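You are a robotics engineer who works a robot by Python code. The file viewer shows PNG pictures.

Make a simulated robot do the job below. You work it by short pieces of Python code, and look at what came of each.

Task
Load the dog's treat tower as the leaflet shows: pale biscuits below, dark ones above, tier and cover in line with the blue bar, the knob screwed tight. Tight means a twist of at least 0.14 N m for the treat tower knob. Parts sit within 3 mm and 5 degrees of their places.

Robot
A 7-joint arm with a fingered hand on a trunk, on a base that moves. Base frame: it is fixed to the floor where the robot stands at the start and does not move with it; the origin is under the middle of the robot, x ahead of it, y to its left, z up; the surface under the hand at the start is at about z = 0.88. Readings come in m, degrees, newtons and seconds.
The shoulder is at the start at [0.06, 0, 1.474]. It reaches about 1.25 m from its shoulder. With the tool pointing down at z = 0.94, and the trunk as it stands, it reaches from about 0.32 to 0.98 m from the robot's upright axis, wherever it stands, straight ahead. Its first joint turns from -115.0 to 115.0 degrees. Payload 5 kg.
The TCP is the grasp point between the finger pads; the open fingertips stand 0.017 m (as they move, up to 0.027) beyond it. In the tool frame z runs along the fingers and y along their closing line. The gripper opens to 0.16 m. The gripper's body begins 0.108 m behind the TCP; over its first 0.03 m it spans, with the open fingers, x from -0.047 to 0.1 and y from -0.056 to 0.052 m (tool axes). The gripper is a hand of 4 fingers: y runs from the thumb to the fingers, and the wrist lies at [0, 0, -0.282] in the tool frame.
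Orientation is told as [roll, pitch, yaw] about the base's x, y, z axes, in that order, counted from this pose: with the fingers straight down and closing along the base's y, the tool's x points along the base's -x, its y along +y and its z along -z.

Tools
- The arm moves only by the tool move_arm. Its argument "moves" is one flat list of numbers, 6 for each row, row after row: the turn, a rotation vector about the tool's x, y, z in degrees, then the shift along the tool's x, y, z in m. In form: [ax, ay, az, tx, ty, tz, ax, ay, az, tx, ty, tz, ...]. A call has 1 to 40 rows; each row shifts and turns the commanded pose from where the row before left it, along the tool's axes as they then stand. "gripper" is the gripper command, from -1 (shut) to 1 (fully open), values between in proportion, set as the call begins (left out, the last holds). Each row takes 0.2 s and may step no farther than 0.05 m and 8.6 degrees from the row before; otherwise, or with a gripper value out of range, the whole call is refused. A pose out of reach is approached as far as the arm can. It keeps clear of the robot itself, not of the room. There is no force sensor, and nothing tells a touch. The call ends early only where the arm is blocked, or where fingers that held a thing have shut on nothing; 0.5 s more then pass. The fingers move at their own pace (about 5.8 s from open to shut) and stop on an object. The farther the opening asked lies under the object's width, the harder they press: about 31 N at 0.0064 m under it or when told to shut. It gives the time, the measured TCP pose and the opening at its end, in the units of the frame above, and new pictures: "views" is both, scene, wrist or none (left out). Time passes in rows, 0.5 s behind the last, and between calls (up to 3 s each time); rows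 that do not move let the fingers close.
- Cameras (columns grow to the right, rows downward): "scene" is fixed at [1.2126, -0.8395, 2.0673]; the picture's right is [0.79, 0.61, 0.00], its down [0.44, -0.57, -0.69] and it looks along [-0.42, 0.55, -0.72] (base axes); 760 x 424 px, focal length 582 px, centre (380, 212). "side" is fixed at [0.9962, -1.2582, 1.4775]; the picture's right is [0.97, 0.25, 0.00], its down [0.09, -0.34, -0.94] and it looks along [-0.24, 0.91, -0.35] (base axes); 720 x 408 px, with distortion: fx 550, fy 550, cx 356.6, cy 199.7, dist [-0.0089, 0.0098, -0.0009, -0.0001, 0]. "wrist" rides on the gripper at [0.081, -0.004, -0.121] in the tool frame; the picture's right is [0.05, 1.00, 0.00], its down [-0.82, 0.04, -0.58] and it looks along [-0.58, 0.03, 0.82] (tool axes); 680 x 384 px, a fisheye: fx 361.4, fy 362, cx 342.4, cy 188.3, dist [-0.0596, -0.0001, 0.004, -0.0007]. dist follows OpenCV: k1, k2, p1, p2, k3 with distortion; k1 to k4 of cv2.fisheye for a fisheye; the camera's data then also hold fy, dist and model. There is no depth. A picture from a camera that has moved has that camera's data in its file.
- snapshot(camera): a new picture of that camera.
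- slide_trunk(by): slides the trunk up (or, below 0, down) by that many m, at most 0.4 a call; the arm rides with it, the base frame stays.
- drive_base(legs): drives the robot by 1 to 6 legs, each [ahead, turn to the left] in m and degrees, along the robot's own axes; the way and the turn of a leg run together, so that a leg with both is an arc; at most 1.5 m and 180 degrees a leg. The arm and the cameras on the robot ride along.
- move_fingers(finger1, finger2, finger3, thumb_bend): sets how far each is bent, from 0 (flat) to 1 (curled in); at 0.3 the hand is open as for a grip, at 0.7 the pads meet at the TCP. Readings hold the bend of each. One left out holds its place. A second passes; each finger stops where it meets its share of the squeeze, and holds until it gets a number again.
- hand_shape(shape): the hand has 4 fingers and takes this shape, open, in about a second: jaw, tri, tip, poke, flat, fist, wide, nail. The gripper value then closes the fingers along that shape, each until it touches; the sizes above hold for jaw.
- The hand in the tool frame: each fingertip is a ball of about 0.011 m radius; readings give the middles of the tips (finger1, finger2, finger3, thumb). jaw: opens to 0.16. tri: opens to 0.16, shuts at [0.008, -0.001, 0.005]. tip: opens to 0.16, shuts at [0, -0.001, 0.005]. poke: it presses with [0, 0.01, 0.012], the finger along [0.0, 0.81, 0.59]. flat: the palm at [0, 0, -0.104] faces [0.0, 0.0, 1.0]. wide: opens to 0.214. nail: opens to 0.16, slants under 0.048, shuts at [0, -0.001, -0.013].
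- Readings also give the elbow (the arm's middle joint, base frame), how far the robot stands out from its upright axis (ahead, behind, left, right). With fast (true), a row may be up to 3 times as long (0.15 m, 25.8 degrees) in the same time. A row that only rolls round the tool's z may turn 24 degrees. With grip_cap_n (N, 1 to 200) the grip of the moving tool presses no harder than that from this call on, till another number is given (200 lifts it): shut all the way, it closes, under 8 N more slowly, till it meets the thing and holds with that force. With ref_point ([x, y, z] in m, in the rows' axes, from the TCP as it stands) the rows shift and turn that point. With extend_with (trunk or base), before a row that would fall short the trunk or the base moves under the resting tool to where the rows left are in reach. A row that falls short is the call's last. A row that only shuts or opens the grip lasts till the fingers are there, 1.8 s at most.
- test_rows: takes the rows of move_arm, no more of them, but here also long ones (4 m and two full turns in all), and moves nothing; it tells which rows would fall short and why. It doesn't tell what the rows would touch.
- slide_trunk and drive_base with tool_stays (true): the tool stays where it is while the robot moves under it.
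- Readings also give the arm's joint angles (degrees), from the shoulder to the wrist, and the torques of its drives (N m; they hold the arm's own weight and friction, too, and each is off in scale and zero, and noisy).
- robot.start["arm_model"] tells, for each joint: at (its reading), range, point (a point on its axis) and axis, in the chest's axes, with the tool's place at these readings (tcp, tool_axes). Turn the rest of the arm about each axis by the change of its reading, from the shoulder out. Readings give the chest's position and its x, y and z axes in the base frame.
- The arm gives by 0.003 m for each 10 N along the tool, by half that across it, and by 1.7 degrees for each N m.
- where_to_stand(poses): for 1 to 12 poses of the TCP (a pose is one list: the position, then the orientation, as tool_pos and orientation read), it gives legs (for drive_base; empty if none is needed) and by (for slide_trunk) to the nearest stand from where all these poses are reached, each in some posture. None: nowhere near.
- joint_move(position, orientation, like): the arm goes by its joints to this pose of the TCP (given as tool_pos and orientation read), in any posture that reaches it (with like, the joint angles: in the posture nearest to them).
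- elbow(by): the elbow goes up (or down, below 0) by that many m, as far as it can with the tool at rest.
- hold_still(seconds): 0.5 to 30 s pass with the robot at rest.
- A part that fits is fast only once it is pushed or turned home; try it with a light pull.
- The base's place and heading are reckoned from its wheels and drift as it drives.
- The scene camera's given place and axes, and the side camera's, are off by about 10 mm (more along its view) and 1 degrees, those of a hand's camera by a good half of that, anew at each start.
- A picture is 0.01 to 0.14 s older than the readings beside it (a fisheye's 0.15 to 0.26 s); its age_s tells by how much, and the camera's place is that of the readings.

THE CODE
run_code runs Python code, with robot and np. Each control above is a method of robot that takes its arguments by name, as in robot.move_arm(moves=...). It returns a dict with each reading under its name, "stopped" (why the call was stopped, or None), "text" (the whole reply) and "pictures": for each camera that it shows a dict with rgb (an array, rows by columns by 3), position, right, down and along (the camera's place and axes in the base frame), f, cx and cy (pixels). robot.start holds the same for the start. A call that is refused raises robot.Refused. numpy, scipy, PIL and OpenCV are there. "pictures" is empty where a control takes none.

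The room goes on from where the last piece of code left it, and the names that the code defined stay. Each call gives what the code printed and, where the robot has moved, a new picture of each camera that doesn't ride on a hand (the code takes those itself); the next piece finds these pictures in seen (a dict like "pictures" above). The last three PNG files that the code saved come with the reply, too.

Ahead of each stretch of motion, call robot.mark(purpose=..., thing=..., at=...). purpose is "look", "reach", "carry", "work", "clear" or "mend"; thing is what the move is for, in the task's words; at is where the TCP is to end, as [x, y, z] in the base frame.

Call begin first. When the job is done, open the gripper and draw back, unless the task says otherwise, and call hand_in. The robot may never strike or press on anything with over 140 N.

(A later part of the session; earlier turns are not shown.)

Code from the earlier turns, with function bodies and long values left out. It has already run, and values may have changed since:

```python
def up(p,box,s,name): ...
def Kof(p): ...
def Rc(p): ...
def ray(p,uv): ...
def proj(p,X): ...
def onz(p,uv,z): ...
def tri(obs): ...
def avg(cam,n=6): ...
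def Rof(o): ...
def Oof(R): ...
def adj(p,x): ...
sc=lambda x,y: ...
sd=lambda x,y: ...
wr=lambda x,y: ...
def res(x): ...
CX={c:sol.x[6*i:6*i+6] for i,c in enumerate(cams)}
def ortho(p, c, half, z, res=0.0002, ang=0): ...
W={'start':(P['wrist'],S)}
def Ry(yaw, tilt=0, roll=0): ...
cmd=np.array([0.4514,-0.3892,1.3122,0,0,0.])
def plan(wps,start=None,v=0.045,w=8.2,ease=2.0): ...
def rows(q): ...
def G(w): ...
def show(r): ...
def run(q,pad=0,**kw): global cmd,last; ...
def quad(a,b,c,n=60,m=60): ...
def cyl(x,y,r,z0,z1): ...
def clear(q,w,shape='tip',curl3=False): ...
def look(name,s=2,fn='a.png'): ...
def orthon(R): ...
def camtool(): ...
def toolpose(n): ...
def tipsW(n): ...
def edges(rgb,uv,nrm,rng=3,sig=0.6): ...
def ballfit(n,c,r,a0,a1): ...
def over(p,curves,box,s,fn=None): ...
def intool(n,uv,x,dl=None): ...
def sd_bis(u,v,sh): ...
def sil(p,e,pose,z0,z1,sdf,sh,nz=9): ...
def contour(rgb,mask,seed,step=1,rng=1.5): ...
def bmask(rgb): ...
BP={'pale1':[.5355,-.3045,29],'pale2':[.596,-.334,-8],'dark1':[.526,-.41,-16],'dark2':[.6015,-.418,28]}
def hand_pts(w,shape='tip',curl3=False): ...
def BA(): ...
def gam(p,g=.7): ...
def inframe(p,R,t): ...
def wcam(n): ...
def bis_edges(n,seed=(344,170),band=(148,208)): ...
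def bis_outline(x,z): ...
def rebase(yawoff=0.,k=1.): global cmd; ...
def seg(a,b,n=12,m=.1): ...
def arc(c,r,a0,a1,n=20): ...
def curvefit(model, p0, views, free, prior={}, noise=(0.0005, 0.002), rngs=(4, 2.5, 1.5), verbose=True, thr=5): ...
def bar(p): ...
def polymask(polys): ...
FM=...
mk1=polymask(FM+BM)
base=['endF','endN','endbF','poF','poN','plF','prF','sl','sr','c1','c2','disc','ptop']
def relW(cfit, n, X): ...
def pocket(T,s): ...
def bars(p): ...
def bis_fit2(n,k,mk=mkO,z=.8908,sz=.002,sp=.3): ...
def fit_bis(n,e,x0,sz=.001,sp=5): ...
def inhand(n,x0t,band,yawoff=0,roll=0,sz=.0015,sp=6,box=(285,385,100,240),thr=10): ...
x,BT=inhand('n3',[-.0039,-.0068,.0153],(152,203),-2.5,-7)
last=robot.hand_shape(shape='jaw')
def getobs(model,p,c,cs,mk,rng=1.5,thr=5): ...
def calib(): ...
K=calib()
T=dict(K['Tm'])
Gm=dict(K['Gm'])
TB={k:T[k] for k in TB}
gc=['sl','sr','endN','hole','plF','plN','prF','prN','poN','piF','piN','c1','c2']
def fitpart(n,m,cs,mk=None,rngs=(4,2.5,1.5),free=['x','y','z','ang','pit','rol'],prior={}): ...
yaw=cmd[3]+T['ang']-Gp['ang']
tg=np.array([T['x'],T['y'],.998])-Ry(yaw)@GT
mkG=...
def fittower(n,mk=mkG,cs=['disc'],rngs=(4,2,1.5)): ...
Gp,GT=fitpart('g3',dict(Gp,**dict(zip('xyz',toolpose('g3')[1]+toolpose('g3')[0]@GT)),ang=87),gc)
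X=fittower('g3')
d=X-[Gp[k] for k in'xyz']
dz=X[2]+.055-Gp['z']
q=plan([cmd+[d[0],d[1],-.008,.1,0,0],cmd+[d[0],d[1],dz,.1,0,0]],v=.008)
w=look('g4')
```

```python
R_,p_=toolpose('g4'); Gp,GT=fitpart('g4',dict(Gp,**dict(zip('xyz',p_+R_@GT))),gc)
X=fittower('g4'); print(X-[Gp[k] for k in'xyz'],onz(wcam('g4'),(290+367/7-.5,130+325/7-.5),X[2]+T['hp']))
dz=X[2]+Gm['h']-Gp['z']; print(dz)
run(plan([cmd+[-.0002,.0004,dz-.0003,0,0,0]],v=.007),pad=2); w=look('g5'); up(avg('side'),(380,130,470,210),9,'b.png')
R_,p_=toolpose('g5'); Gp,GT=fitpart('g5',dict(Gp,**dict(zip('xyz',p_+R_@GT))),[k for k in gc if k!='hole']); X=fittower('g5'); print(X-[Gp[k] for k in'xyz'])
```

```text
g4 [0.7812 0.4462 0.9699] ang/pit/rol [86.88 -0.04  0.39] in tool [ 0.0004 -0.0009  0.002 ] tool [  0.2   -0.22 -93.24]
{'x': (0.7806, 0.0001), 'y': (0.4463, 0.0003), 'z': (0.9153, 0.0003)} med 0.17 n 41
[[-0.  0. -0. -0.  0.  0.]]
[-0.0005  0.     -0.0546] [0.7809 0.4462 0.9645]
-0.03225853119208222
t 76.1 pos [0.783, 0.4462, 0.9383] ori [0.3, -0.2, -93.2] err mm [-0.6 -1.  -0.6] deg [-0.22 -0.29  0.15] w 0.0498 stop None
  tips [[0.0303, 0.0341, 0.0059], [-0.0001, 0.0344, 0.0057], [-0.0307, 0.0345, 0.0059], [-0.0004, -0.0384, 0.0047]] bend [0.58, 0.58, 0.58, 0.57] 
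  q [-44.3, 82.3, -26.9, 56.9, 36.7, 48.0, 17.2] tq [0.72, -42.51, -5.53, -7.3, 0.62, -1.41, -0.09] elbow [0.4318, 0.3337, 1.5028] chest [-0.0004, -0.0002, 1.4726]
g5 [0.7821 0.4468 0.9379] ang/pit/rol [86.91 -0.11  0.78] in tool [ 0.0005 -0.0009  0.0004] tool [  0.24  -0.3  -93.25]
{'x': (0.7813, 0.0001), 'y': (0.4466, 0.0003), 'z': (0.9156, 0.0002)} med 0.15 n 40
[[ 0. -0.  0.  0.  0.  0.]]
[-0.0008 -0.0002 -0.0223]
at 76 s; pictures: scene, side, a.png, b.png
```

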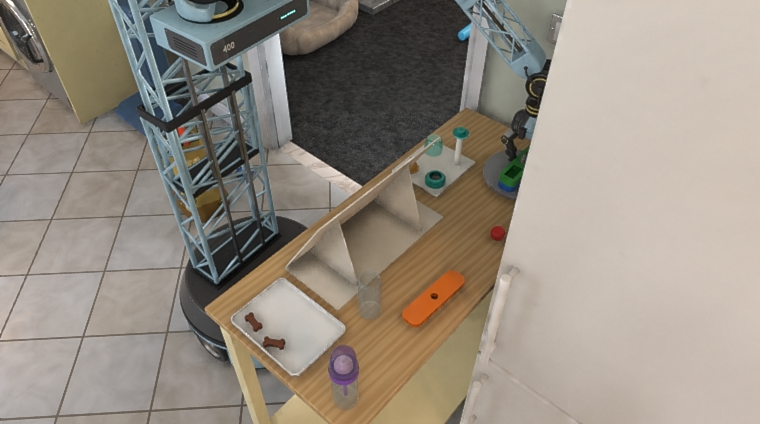

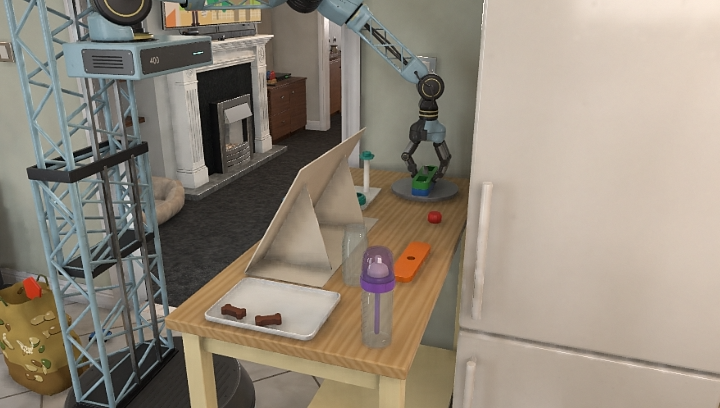

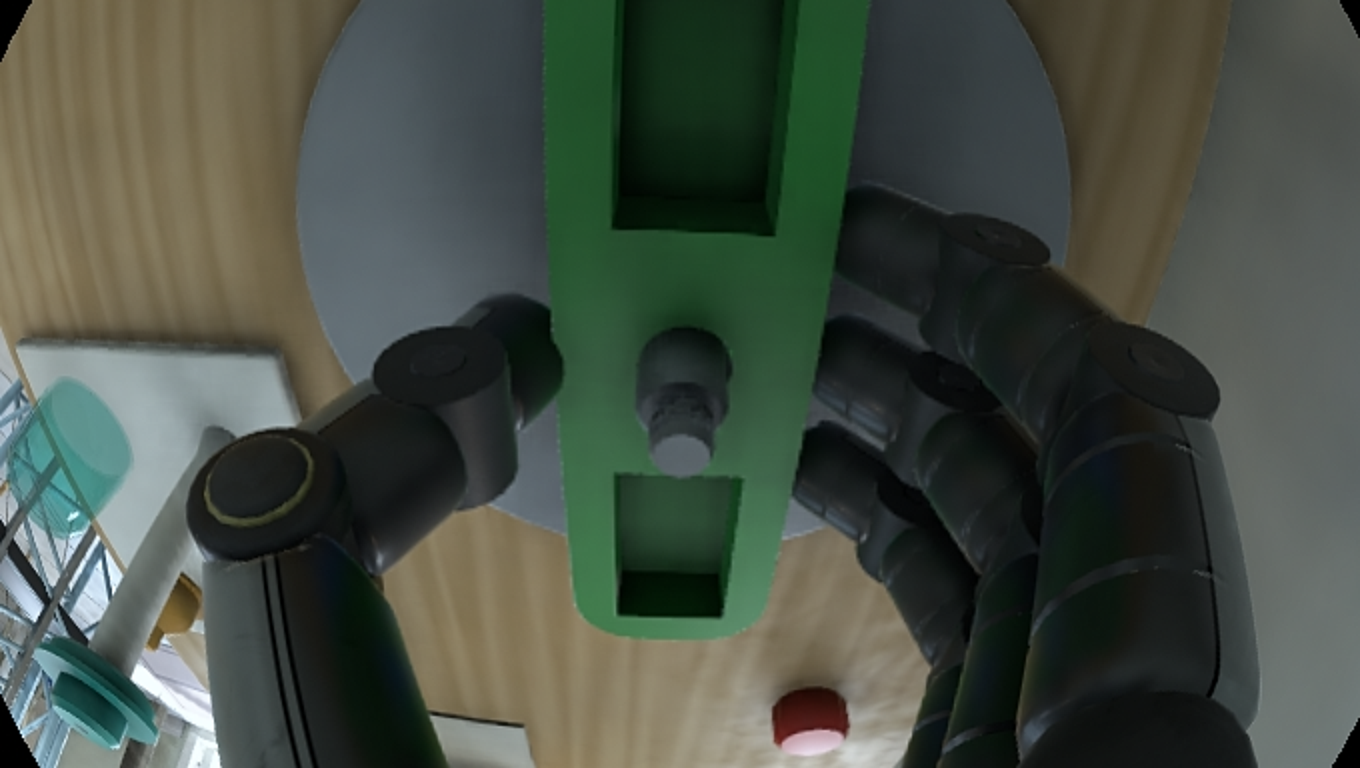

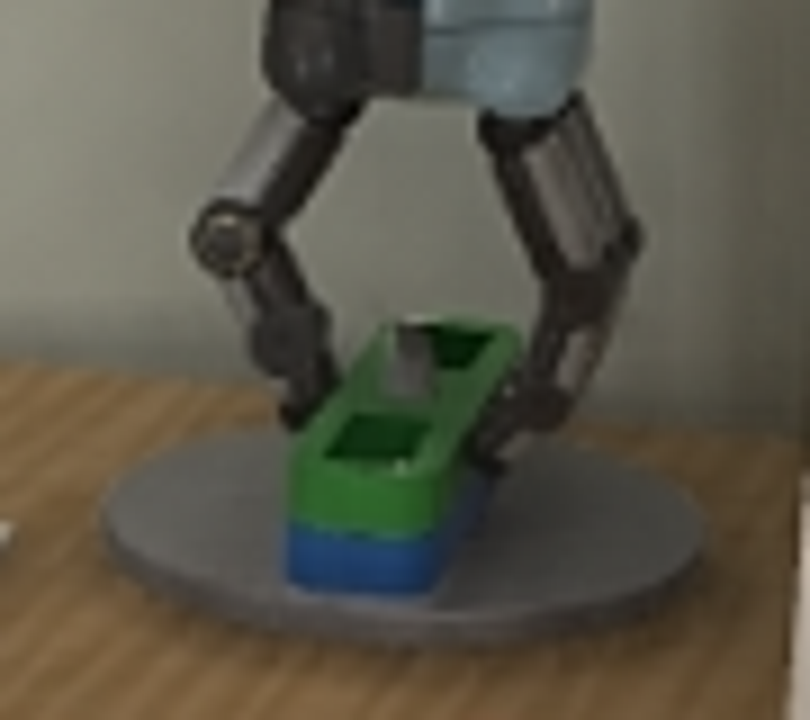

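```python
CMD_G=cmd.copy()
robot.mark(purpose='clear',thing='green tier',at=[0.78,0.43,1.02])
run(np.array([cmd,cmd+[-.0006,0,0,0,0,0]]),pad=2,gripper=G(.075))
w=look('g6'); R_,p_=toolpose('g6'); Gp,_=fitpart('g6',Gp,[k for k in gc if k!='hole']); X=fittower('g6'); print(X-[Gp[k] for k in'xyz'])
if last['width']>.06:
    run(plan([(cmd[0],cmd[1],.99,cmd[3]),(0.78,0.43,1.02,-95)]),gripper=1)
    robot.mark(purpose='reach',thing='dark biscuit',at=[0.598,-0.408,0.902])
    last=robot.hand_shape(shape='tip'); show(last); w=look('g7'); up(avg('side'),(380,130,470,210),9,'b.png')
```

```text
t 77.9 pos [0.7821, 0.448, 0.939] ori [0.3, -0.1, -93.3] err mm [-0.9  0.8  0.1] deg [-0.12 -0.29  0.05] w 0.0747 stop None
  tips [[0.0293, 0.0472, 0.0057], [0.0007, 0.0487, 0.0053], [-0.0299, 0.0482, 0.0066], [0.0001, -0.0495, 0.0035]] bend [0.52, 0.51, 0.51, 0.51] 
  q [-44.3, 82.2, -26.9, 56.9, 36.7, 47.9, 17.2] tq [2.49, -40.78, -6.54, -5.43, -0.08, -0.4, -0.09] elbow [0.4318, 0.3337, 1.5028] chest [-0.0001, 0.0002, 1.4726]
g6 [0.7817 0.4465 0.9385] ang/pit/rol [86.98 -0.16  0.19] in tool [-0.0015 -0.0003  0.0005] tool [  0.32  -0.23 -93.29]
{'x': (0.7811, 0.0001), 'y': (0.4464, 0.0003), 'z': (0.9163, 0.0003)} med 0.13 n 39
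[[-0. -0.  0.  0.  0.  0.]]
[-0.0006 -0.0001 -0.0222]
t 79.2 pos [0.7786, 0.431, 1.0201] ori [0.3, 0.0, -94.7] err mm [-1.4  1.   0.1] deg [-0.03 -0.3   0.3 ] w 0.1331 stop None
  tips [[0.0295, 0.0816, 0.0068], [0.0, 0.0811, 0.0075], [-0.03, 0.0812, 0.0072], [0.0, -0.0803, 0.0049]] bend [0.35, 0.35, 0.35, 0.37] 
  q [-45.7, 73.8, -28.5, 65.5, 37.1, 49.0, 15.6] tq [2.63, -39.61, -7.6, -6.15, -0.14, -0.37, 0.0] elbow [0.4182, 0.3339, 1.5767] chest [0.0, 0.0003, 1.4725]
t 80.1 pos [0.7787, 0.4311, 1.0201] ori [0.2, -0.1, -94.7] err mm [-1.3  1.1  0.1] deg [-0.12 -0.19  0.3 ] w 0.1602 stop None
  tips [[0.0291, 0.122, -0.012], [-0.0002, 0.0899, 0.0073], [-0.0299, 0.1219, -0.013], [-0.0005, -0.0926, 0.004]] bend [0.04, 0.3, 0.04, 0.24] 
  q [-45.7, 73.9, -28.6, 65.3, 37.1, 49.2, 15.7] tq [2.69, -40.03, -7.49, -5.57, -0.2, -0.27, -0.07] elbow [0.4175, 0.3356, 1.5774] chest [-0.0001, 0.0002, 1.4725]
at 80 s; pictures: scene, side, a.png, b.png
```

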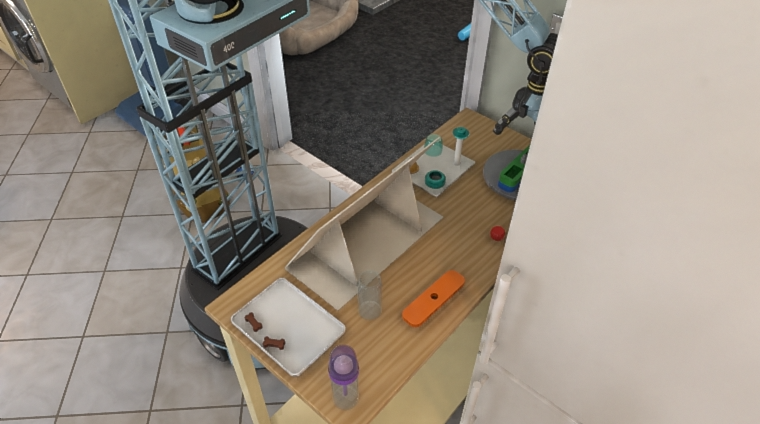

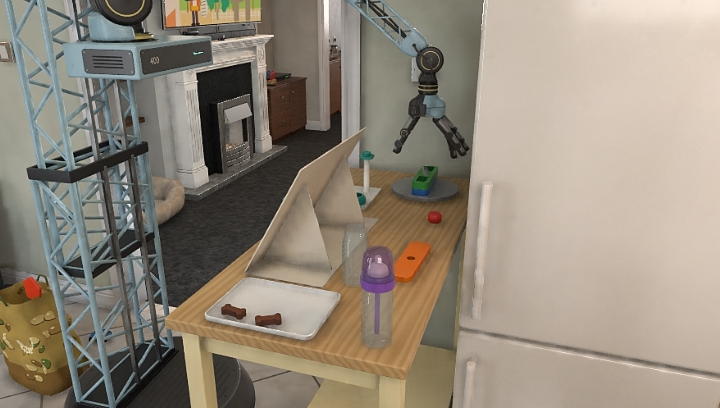

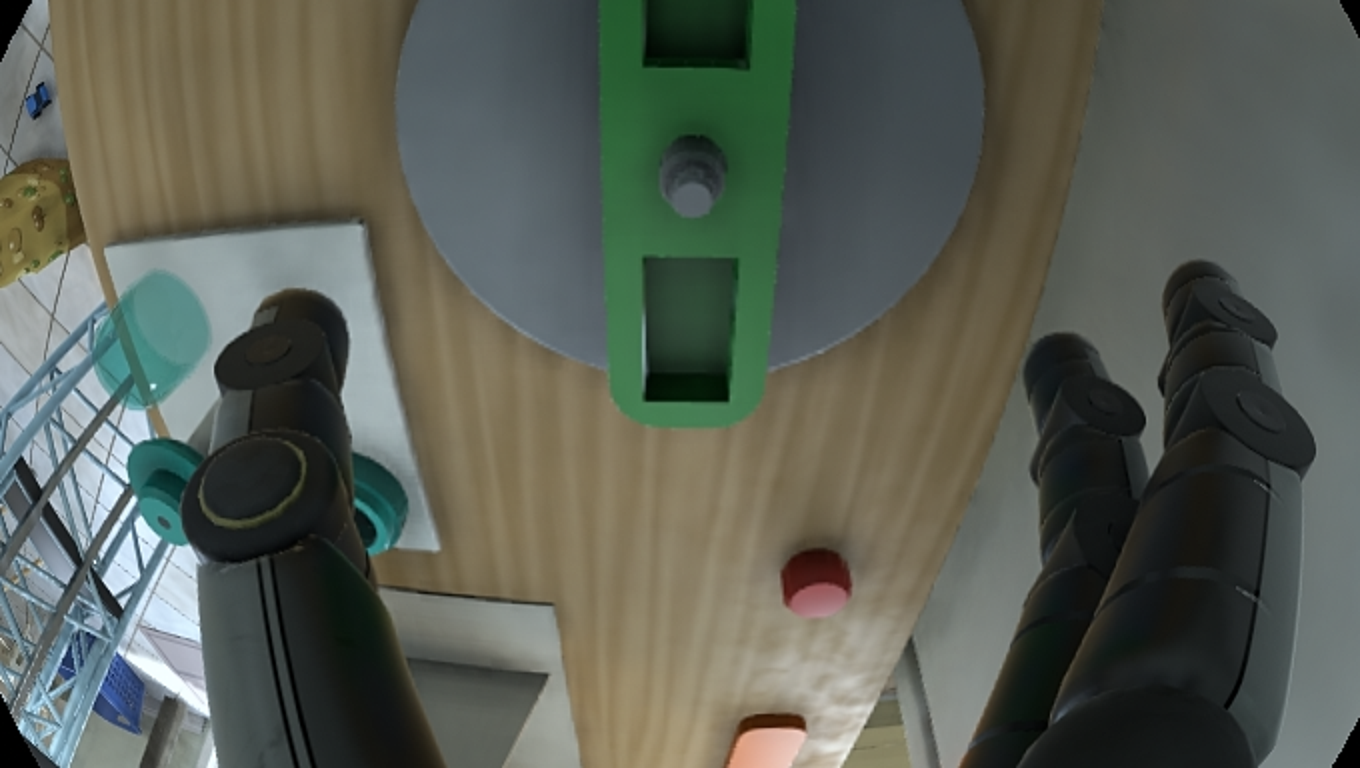

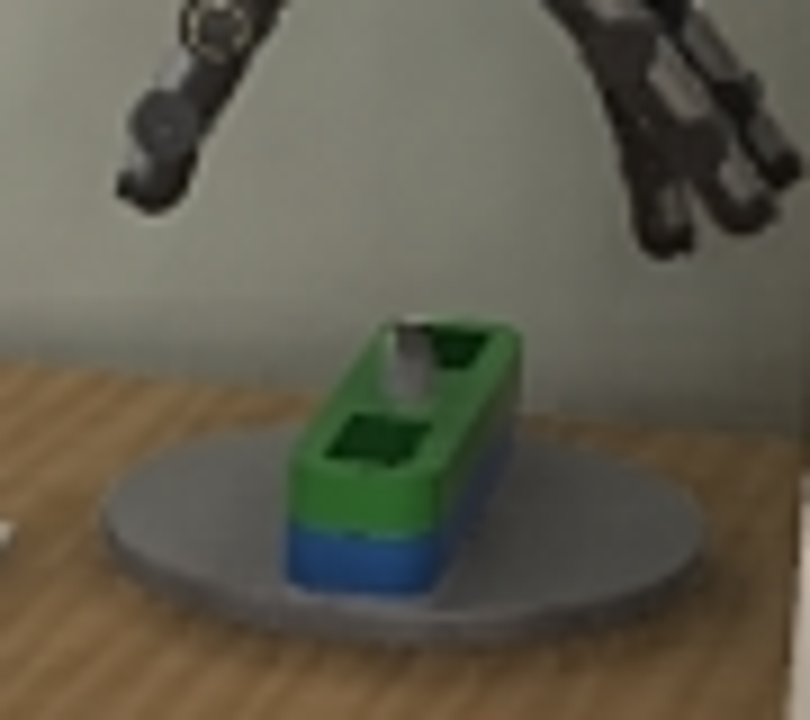

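```python
GP=dict(Gp); BP['dark2']=[.6017,-.4157,28.3]; BP['dark1']=[.525,-.4075,-13]
fy=Ry(-151.7)[:,1]; pg=np.array([.6017,-.4157,.935])-fy*.005
q=plan([(0.77,0.2,1.075,-110),(0.745,-0.18,1.12,-143),(0.655,-0.36,1.09,-151.7),(pg[0]+.004,pg[1]+.002,.985,-151.7),(*pg,-151.7)],v=.043)
cl=clear(q,.08); print(len(q),cl,clear(q[:12],.16)); tr=robot.test_rows(moves=rows(q))['text']; print(tr)
if min(v[0] for v in cl.values())>.02 and 'every row' in tr:
    run(q,pad=3,gripper=G(.024)); w=look('d2'); up(avg('side'),(190,230,340,360),7,'b.png')
    x=bis_fit2('d2','dark2',z=.888)
```

```text
27 {'leaflet': (0.021, 20, (0.0, -0.068, -0.047)), 'bottle': (0.04, 20, (0.03, 0.124, -0.014)), 'fridge': (0.054, 8, (0.03, 0.124, -0.014))} {'leaflet': (0.034, 8, (0.0, -0.08, -0.047)), 'vent': (0.056, 3, (0.0, -0.092, 0.004)), 'fridge': (0.054, 8, (0.03, 0.124, -0.014))}
every row is in reach
fingertips at the last pose, as now bent (base frame): [[0.683, -0.504, 0.949], [0.641, -0.49, 0.93], [0.63, -0.532, 0.95], [0.555, -0.33, 0.932]]
t 86.0 pos [0.5978, -0.4103, 0.9351] ori [-0.1, 0.0, -151.7] err mm [-1.5  1.   0.1] deg [0.09 0.05 0.  ] w 0.0242 stop None
  tips [[0.0307, 0.125, -0.0155], [-0.0004, 0.0218, 0.0061], [-0.0299, 0.1219, -0.013], [-0.0001, -0.0239, 0.0038]] bend [0.01, 0.64, 0.02, 0.64] 
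  q [17.0, 71.2, -27.7, 93.0, 57.6, 31.5, -18.3] tq [3.21, -35.38, -7.89, -0.57, -0.06, -0.45, -0.13] elbow [0.52, -0.1626, 1.5984] chest [-0.0012, -0.001, 1.4734]
d2 biscuit [ 0.6029 -0.417   0.8891 28.224   0.0898  0.0119] rms 0.2847414293457101
at 86 s; pictures: scene, side, a.png, b.png
```

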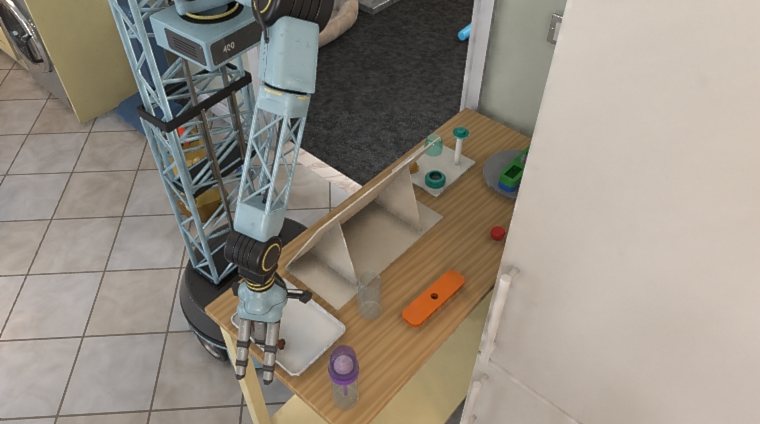

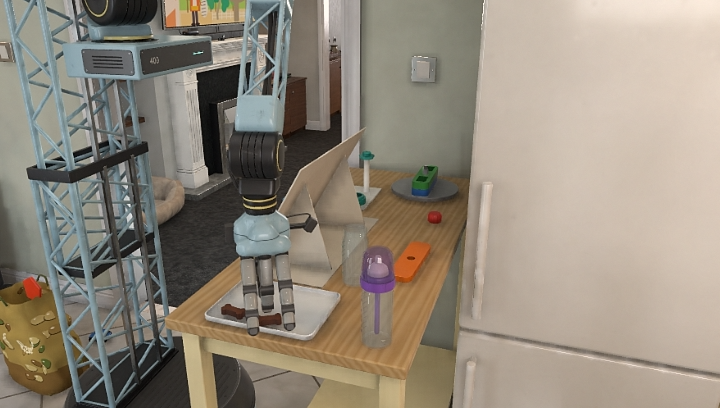

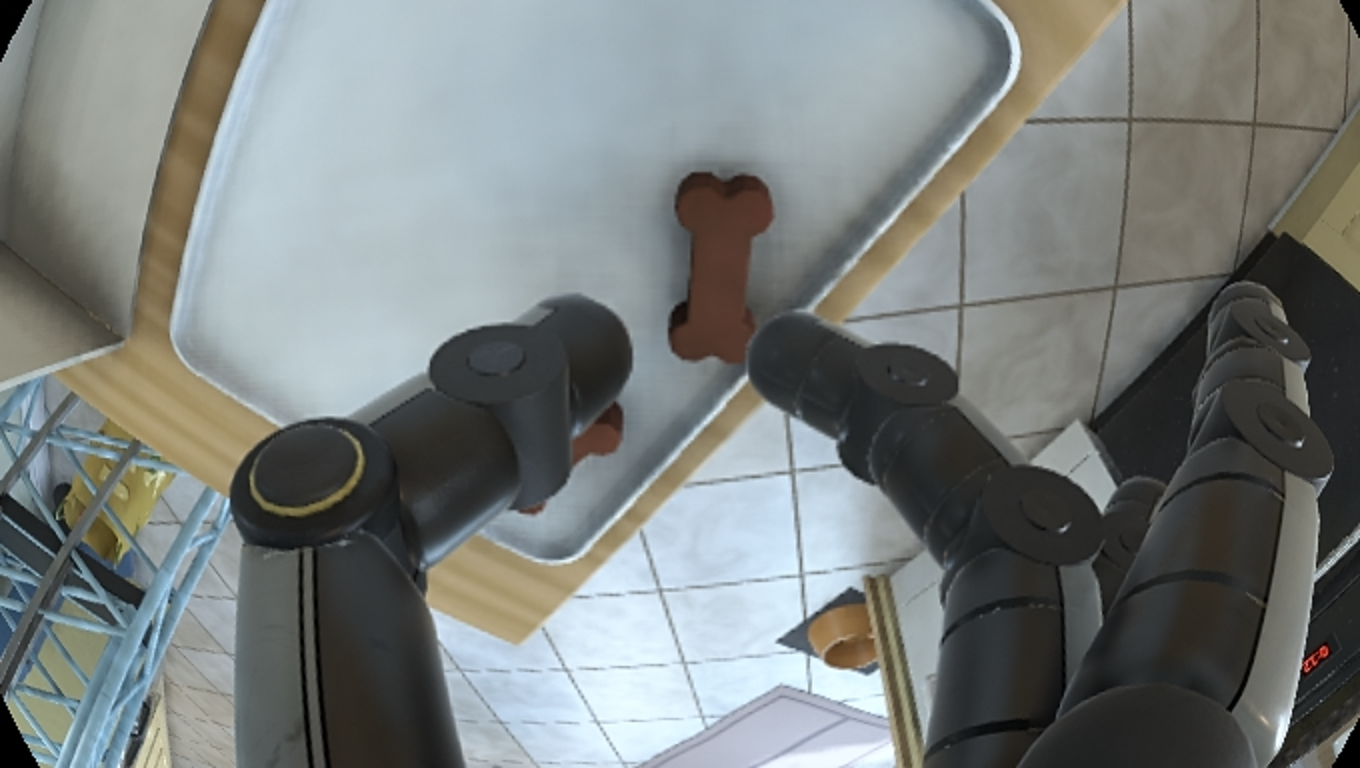

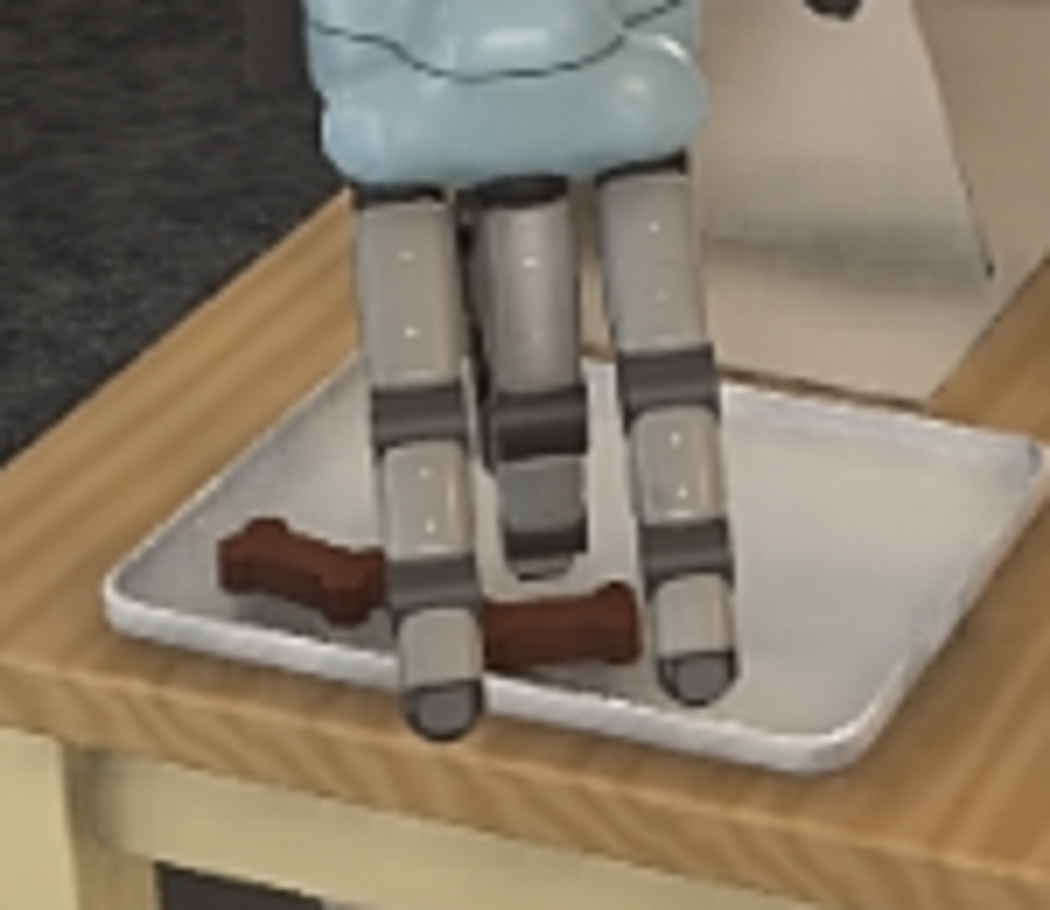

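```python
def along(n,X,z): o=wcam(n)['position']; return o+(np.array(X)-o)*(z-o[2])/(X[2]-o[2])
def descend(n,x,zg=.9020):
    b=along(n,x[:3],.8868); yaw=x[3]-180; fy=Ry(yaw)[:,1]; pg=np.array([b[0],b[1],zg]); print(b)
    return plan([(*(pg-fy*.0035+[0,0,.016]),yaw),(*(pg-fy*.0045+[0,0,.004]),yaw),(*(pg-fy*.011),yaw)],v=.006)
rebase(0,.9)
run(descend('d2',x),pad=2); w=look('d2b')
```

```text
[ 0.602  -0.4177  0.8868]
t 88.3 pos [0.5967, -0.4084, 0.9031] ori [0.0, 0.0, -151.7] err mm [-0.1 -0.4  1.1] deg [0.   0.   0.08] w 0.0242 stop None
  tips [[0.0307, 0.125, -0.0155], [-0.0004, 0.0218, 0.0061], [-0.0299, 0.1219, -0.013], [-0.0001, -0.0239, 0.0038]] bend [0.01, 0.64, 0.02, 0.64] 
  q [18.1, 73.9, -25.9, 91.2, 58.4, 29.6, -18.8] tq [2.71, -35.1, -8.16, -1.74, -0.19, -0.42, 0.0] elbow [0.5213, -0.1711, 1.574] chest [-0.0012, -0.0009, 1.4734]
at 88 s; pictures: scene, side, a.png
```

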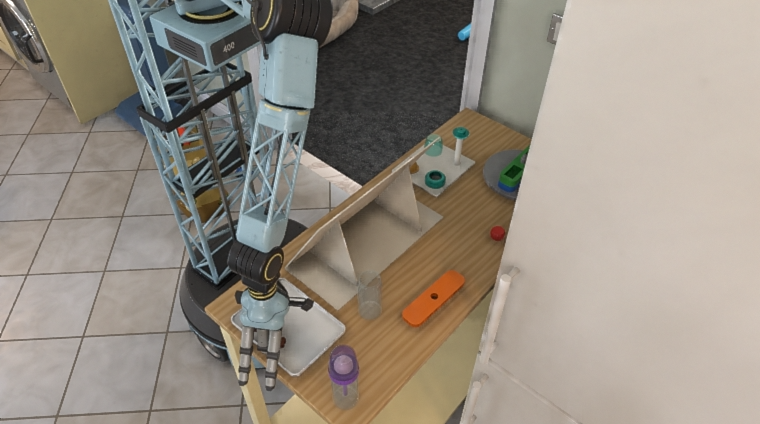

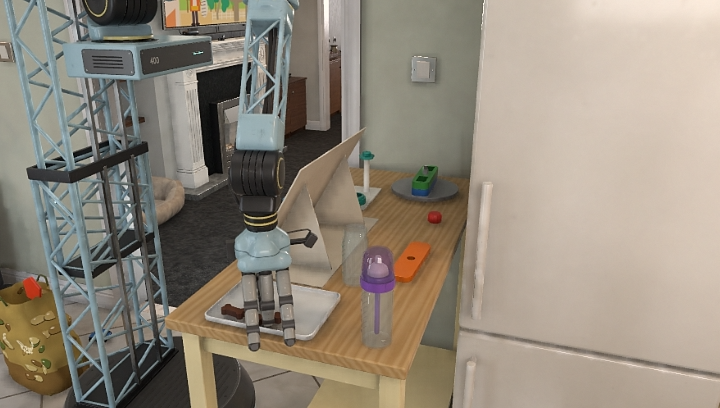

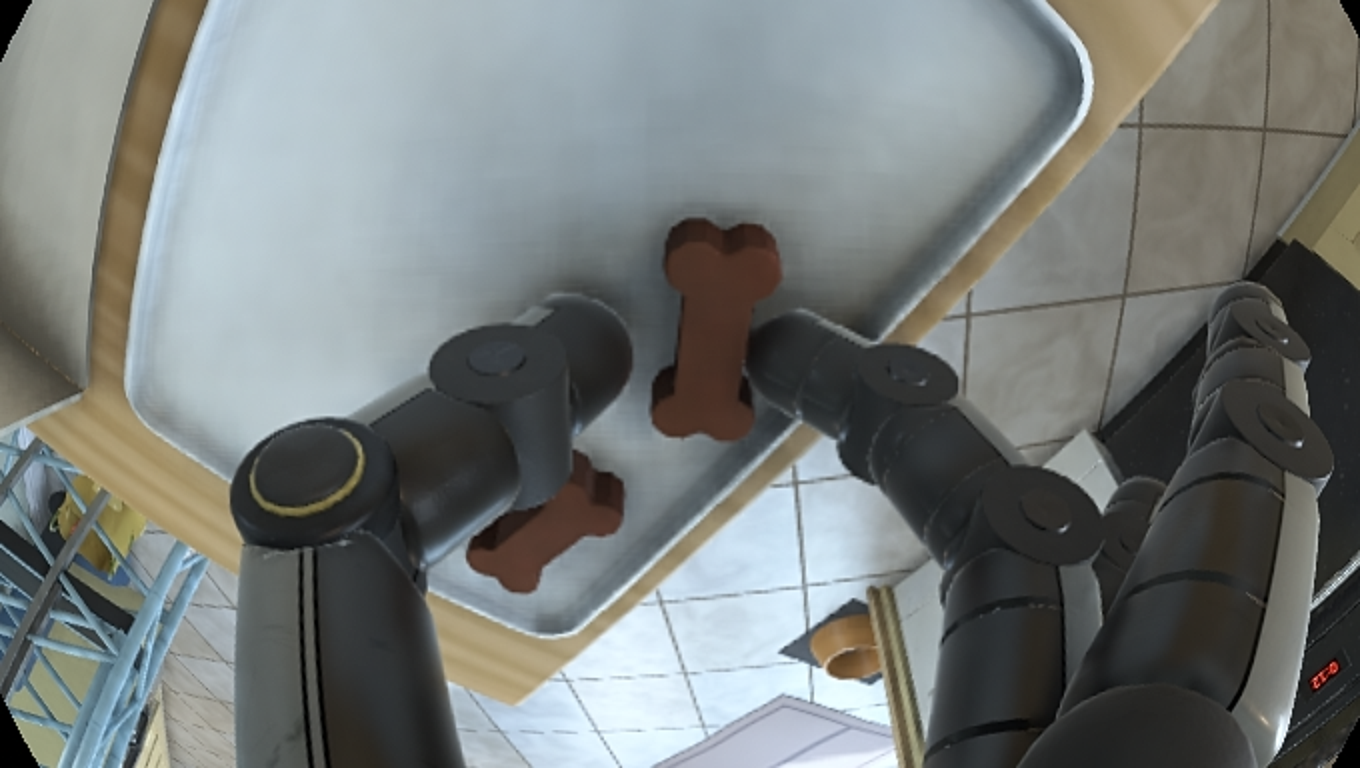

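```python
BP['dark2']=[.5995,-.413,27]; bis_fit2('d2b','dark2',z=.888); x1=bis_fit2('d2b','dark1',z=.888); b1=along('d2b',x1[:3],.8868); BP['dark1']=[b1[0],b1[1],x1[3]]; print(BP['dark1'])
run(np.array([cmd,cmd+[0,0,-.0012,0,0,0]]),pad=5,gripper=-1,grip_cap_n=8); w=look('d2c')
```

```text
d2b biscuit [ 0.6007 -0.4126  0.8899 25.5965  0.2594  0.1106] rms 0.23965673362912587
d2b biscuit [  0.5264  -0.4055   0.8912 -12.4494  -0.0163  -0.0401] rms 0.2042374893577925
[np.float64(0.5217129819037671), np.float64(-0.4068361776232156), np.float64(-12.44942879611369)]
t 90.0 pos [0.5967, -0.4085, 0.9027] ori [-0.1, 0.0, -151.7] err mm [-0.1 -0.5  1.9] deg [0.09 0.05 0.08] w 0.0115 stop None
  tips [[0.0302, 0.1086, -0.003], [-0.0001, 0.0149, 0.0066], [-0.0297, 0.108, -0.0024], [0.0002, -0.018, 0.0043]] bend [0.15, 0.68, 0.15, 0.67] 
  q [18.2, 74.0, -26.0, 91.1, 58.3, 29.7, -18.7] tq [2.31, -35.55, -7.41, -0.75, -0.06, -0.66, 0.03] elbow [0.5188, -0.1712, 1.5722] chest [-0.0014, -0.0008, 1.4734]
at 90 s; pictures: scene, side, a.png
```

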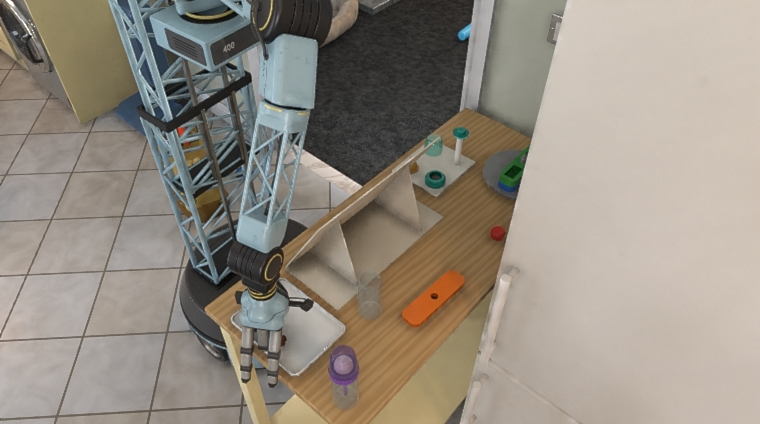

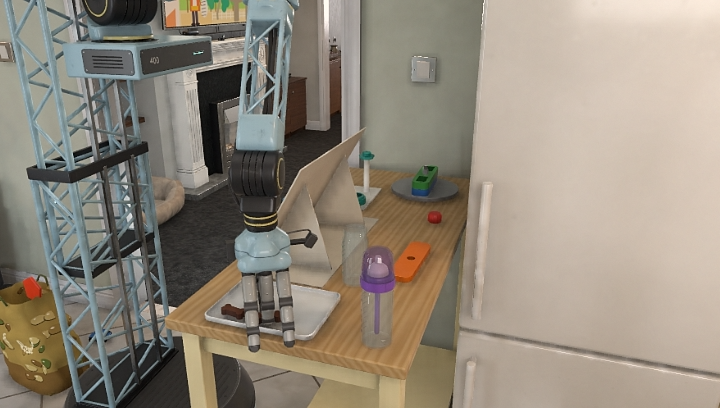

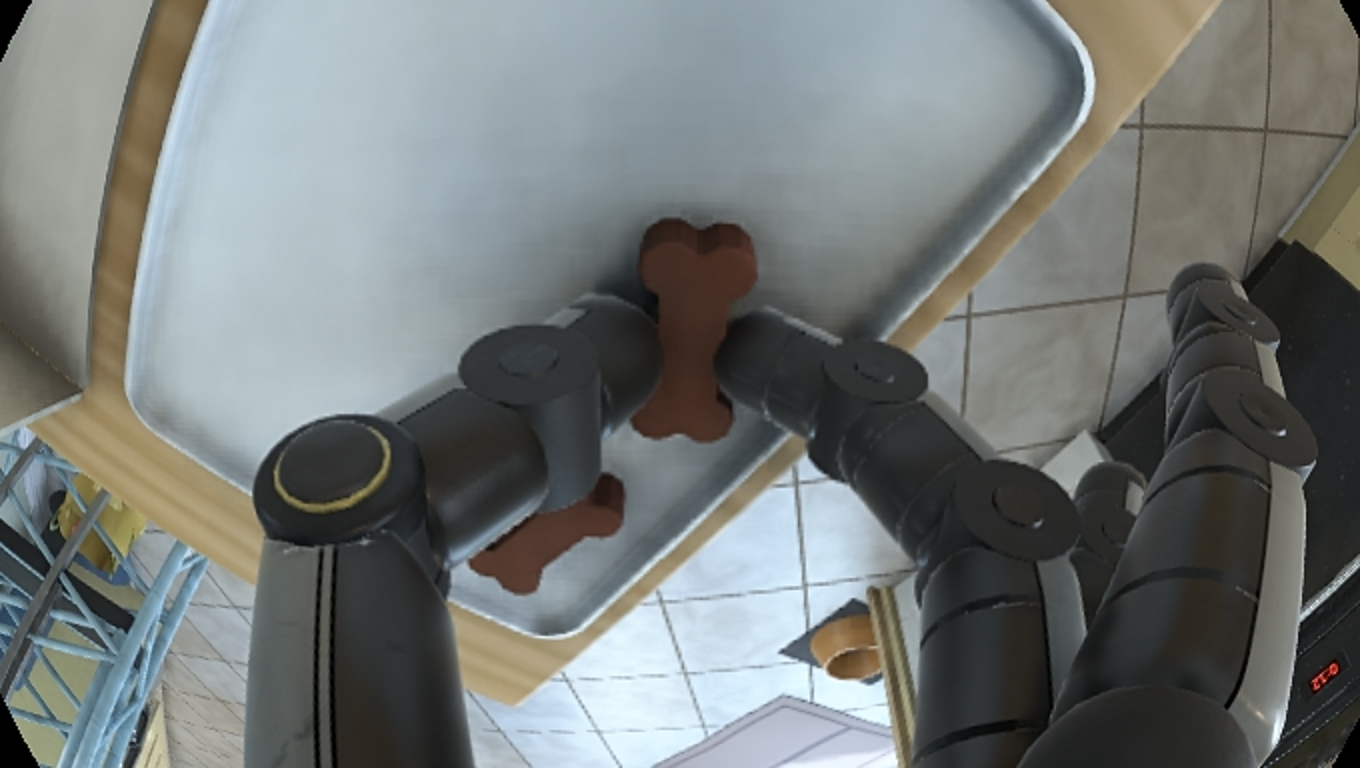

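```python
SH=np.array([.0184,.00535,.0064,.0071]); BH=.0117
def carry(n,s,via):
    global x,BT
    x,BT=inhand(n,[0,-.001,.0155],(146,206),box=(305,385,100,228))
    yaw=GP['ang']-180-(x[3]-180-cmd[3]); tg=pocket(GP,s)+[0,0,.006+.013]-Ry(yaw)@BT; print(tg,yaw)
    q=np.vstack([cmd,cmd+[0,0,.008,0,0,0],plan(via+[(0.745,-0.19,1.11,-145),(0.768,0.2,1.08,-110),(tg[0]-.002,tg[1]-.035,1.025,yaw-1),(*tg,yaw)],start=cmd+[0,0,.017,0,0,0])])
    cl=clear(q,.014); print(len(q),cl); tr=robot.test_rows(moves=rows(q))['text']; print(tr)
    assert min(v[0] for v in cl.values())>.02 and 'every row' in tr
    robot.mark(purpose='carry',thing='dark biscuit',at=[float(tg[0]),float(tg[1]),float(tg[2]-.012)])
    run(q,pad=3)
carry('d2c',1,[(0.603,-0.402,0.98,-151.7),(0.655,-0.345,1.08,-151)])
w=look('d2d'); up(gam(w),(250,70,440,290),5,'b.png')
```

```text
d2c biscuit [ 0.5976 -0.4087  0.8887 25.9062  0.4171  0.3039] rms 0.30159573906657117
in tool [0.0007 0.0007 0.014 ] yaw off -2.317824451673971
[0.7841 0.5036 0.9715] -90.70574852566897
30 {'leaflet': (0.021, 8, (0.0, -0.058, -0.047)), 'glass': (0.077, 10, (0.0, -0.019, 0.004)), 'bottle': (0.028, 8, (0.03, 0.124, -0.014)), 'fridge': (0.056, 18, (0.03, 0.124, -0.014)), 'wall': (0.038, 29, (0.086, -0.004, -0.128))}
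every row is in reach
fingertips at the last pose, as now bent (base frame): [[0.894, 0.532, 0.975], [0.799, 0.503, 0.966], [0.892, 0.472, 0.974], [0.766, 0.504, 0.968]]
t 96.8 pos [0.7836, 0.5051, 0.9731] ori [0.2, 0.0, -90.5] err mm [-0.5  1.5  1.6] deg [-0.   -0.2   0.21] w 0.0113 stop None
  tips [[0.0307, 0.0947, 0.0047], [-0.0001, 0.0149, 0.0066], [-0.03, 0.094, 0.0048], [0.0002, -0.018, 0.0043]] bend [0.27, 0.68, 0.27, 0.67] 
  q [-45.9, 83.0, -27.5, 49.3, 34.6, 53.7, 20.7] tq [2.91, -41.73, -6.33, -5.52, -0.08, -0.39, -0.16] elbow [0.4214, 0.3446, 1.4979] chest [-0.0011, 0.0007, 1.4749]
at 97 s; pictures: scene, side, a.png, b.png
```

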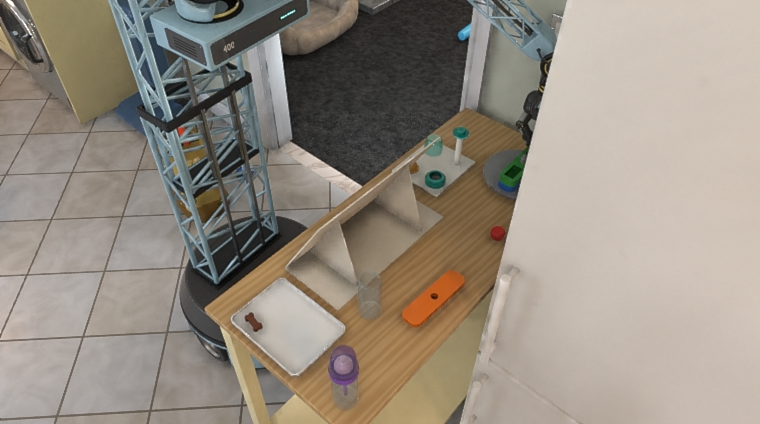

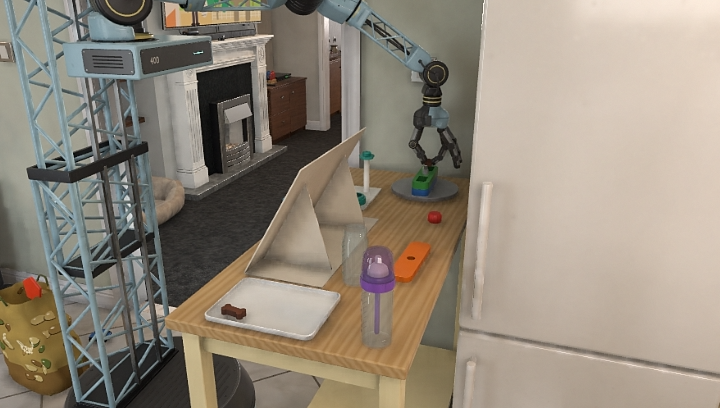

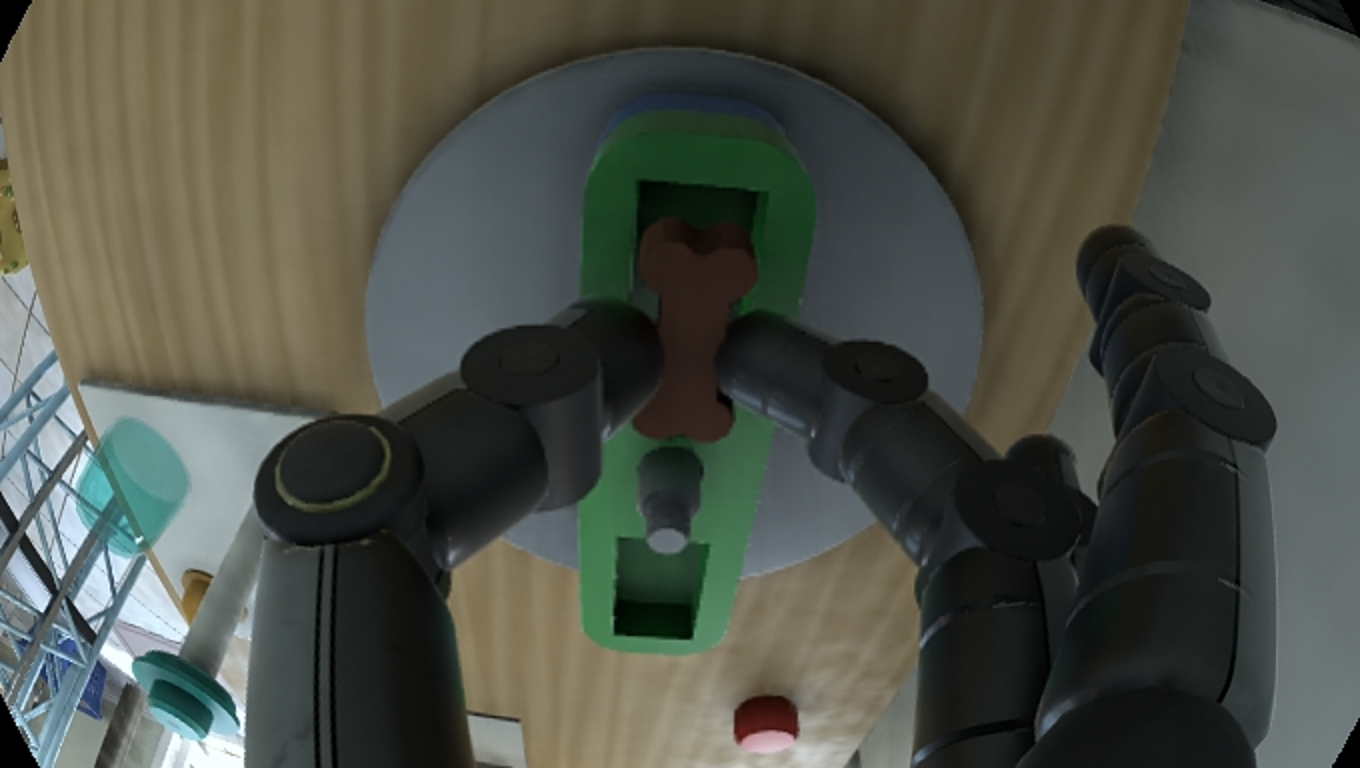

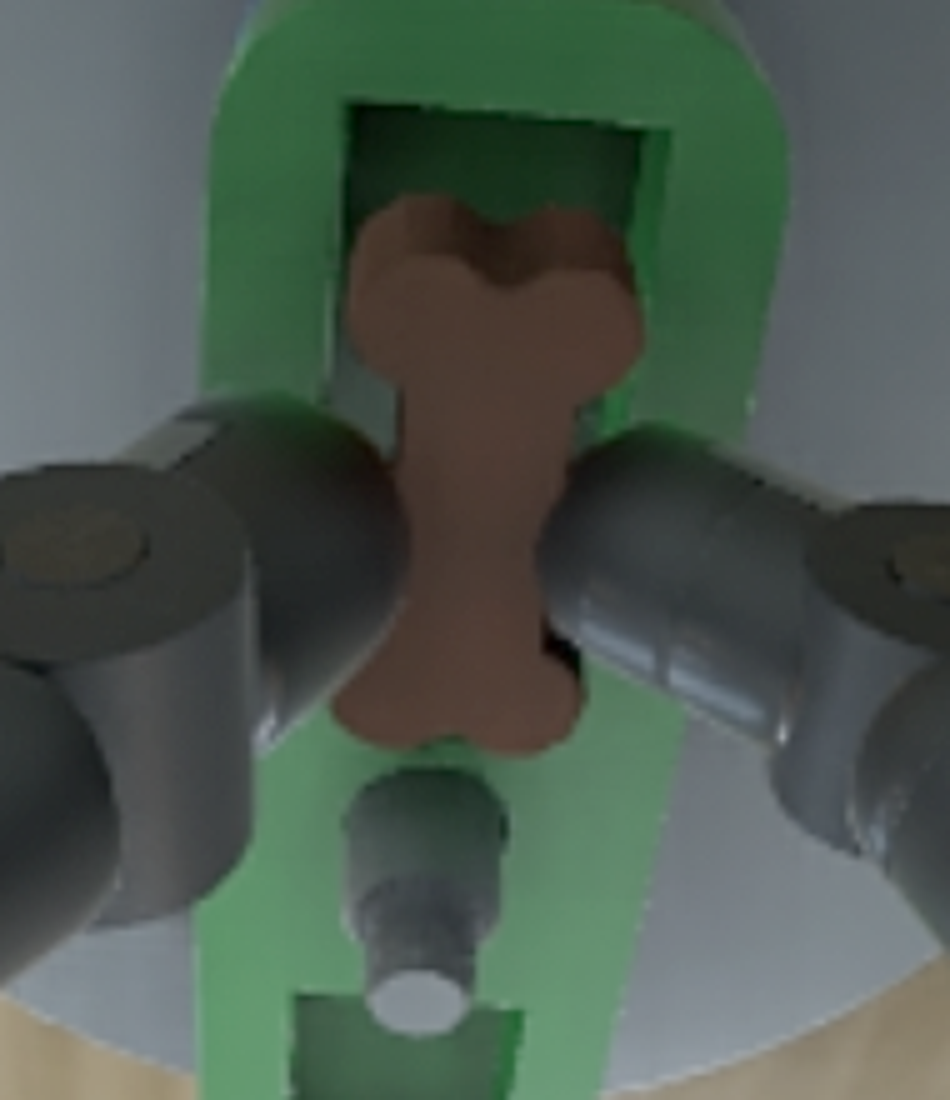

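```python
mkD=polymask(FM+[[(626,210),(765,210),(765,310),(742,448),(624,448)]])
gc2=['sl','sr','endN','endF','plF','plN','prF','prN','poN','poF','c1','c2']
def offs(n,s,m,cs,mk=mkD,yo=0,rngs=(4,2.5,1.5)):
    x,BT=inhand(n,[0,-.001,.0148],(146,206),yawoff=yo,box=(305,385,100,228),sz=.0003,thr=6)
    p,c=curvefit(bar,dict(m,pit=0,rol=0),{n:(wcam(n),cs,mk)},['x','y','z','ang'],rngs=rngs)
    pk=relW(c[n],n,pocket(p,s)); R,t=toolpose(n); print('pocket-biscuit',pk-x[:3],'dyaw',p['ang']-x[3],'rim below tcp',t[2]-pk[2]); return pk-x[:3],p['ang']-x[3],t[2]-pk[2]
def inhand(n,x0t,band,yawoff=0,roll=0,sz=.0015,sp=6,box=(285,385,100,240),thr=10):
    w=W[n][0]; f=w['rgb'].astype(float); m=(f[...,0]-f[...,2]>thr)&(f[...,0]>f[...,1]); reg=np.zeros_like(m); reg[box[2]:box[3],box[0]:box[1]]=1
    R,p=toolpose(n); X=p+R@np.array(x0t); e=contour(w['rgb'],m&reg,proj(wcam(n),X)); e=e[(e[:,1]<band[0])|(e[:,1]>band[1])]
    x=fit_bis(n,e,[*X,cmd[3]+180+yawoff,0,roll],sz,sp); print('in tool',R.T@(x[:3]-p),'yaw off',x[3]-180-cmd[3]); return x,R.T@(x[:3]-p)
offs('t4',1,T,base,mk1,-2)
d,dy,hh=offs('d2d',1,GP,gc2,yo=-2)
assert np.abs(d[:2]).max()<.004 and abs(dy)<3
run(plan([cmd+[d[0],d[1],-.005,dy,0,0],cmd+[d[0],d[1],.0228-hh,dy,0,0]],v=.006),pad=3); w=look('d2e'); up(gam(w),(250,70,440,290),5,'b.png')
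d,dy,hh=offs('d2e',1,GP,gc2,yo=-2)
```

```text
t4 biscuit [ 0.7845  0.5036  0.9235 87.2531 -1.7146  6.5057] rms 0.28479735227621195
in tool [-0.0027  0.0002  0.0148] yaw off -2.041159187592939
{'x': (0.7811, 0.0006), 'y': (0.4457, 0.0005), 'z': (0.9156, 0.0005), 'ang': (86.88, 0.1314)} med 0.26 n 234
[[ 0.      0.     -0.     -0.0015  0.0002  0.0002]]
pocket-biscuit [-0.0003  0.0002 -0.008 ] dyaw -0.37310746632729774 rim below tcp 0.022842476129031564
d2d biscuit [ 0.7853  0.5067  0.959  87.6407  0.7011  0.894 ] rms 0.24964356993929254
in tool [0.0016 0.0016 0.0141] yaw off -1.6535684707997689
{'x': (0.7829, 0.0007), 'y': (0.4487, 0.0006), 'z': (0.9371, 0.0008), 'ang': (86.999, 0.1289)} med 0.27 n 151
[[0.     0.     0.     0.0058 0.0004 0.0003]]
pocket-biscuit [ 0.0006 -0.001  -0.0214] dyaw -0.6416500842799877 rim below tcp 0.03555719976093008
t 98.4 pos [0.7841, 0.504, 0.9588] ori [0.2, 0.1, -91.3] err mm [-0.6  1.4  0. ] deg [ 0.1  -0.2   0.05] w 0.0113 stop None
  tips [[0.0307, 0.0947, 0.0047], [-0.0001, 0.0149, 0.0066], [-0.03, 0.094, 0.0048], [0.0002, -0.018, 0.0043]] bend [0.27, 0.68, 0.27, 0.67] 
  q [-45.5, 84.3, -27.4, 48.2, 34.6, 53.5, 21.6] tq [2.77, -42.05, -6.3, -6.14, -0.12, -0.61, -0.08] elbow [0.4242, 0.3431, 1.4863] chest [-0.0011, 0.0008, 1.4749]
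d2e biscuit [ 0.7855  0.5029  0.9445 86.8596  0.5133  1.1169] rms 0.2962238066189544
in tool [-0.0011  0.0014  0.0143] yaw off -1.7929542333076398
{'x': (0.7818, 0.0007), 'y': (0.4475, 0.0005), 'z': (0.9354, 0.0008), 'ang': (86.9854, 0.1326)} med 0.32 n 164
[[0.     0.     0.     0.0068 0.0006 0.0004]]
pocket-biscuit [-0.0007  0.0015 -0.0086] dyaw 0.12579024772321645 rim below tcp 0.022865558159223198
at 98 s; pictures: scene, side, a.png, b.png
```

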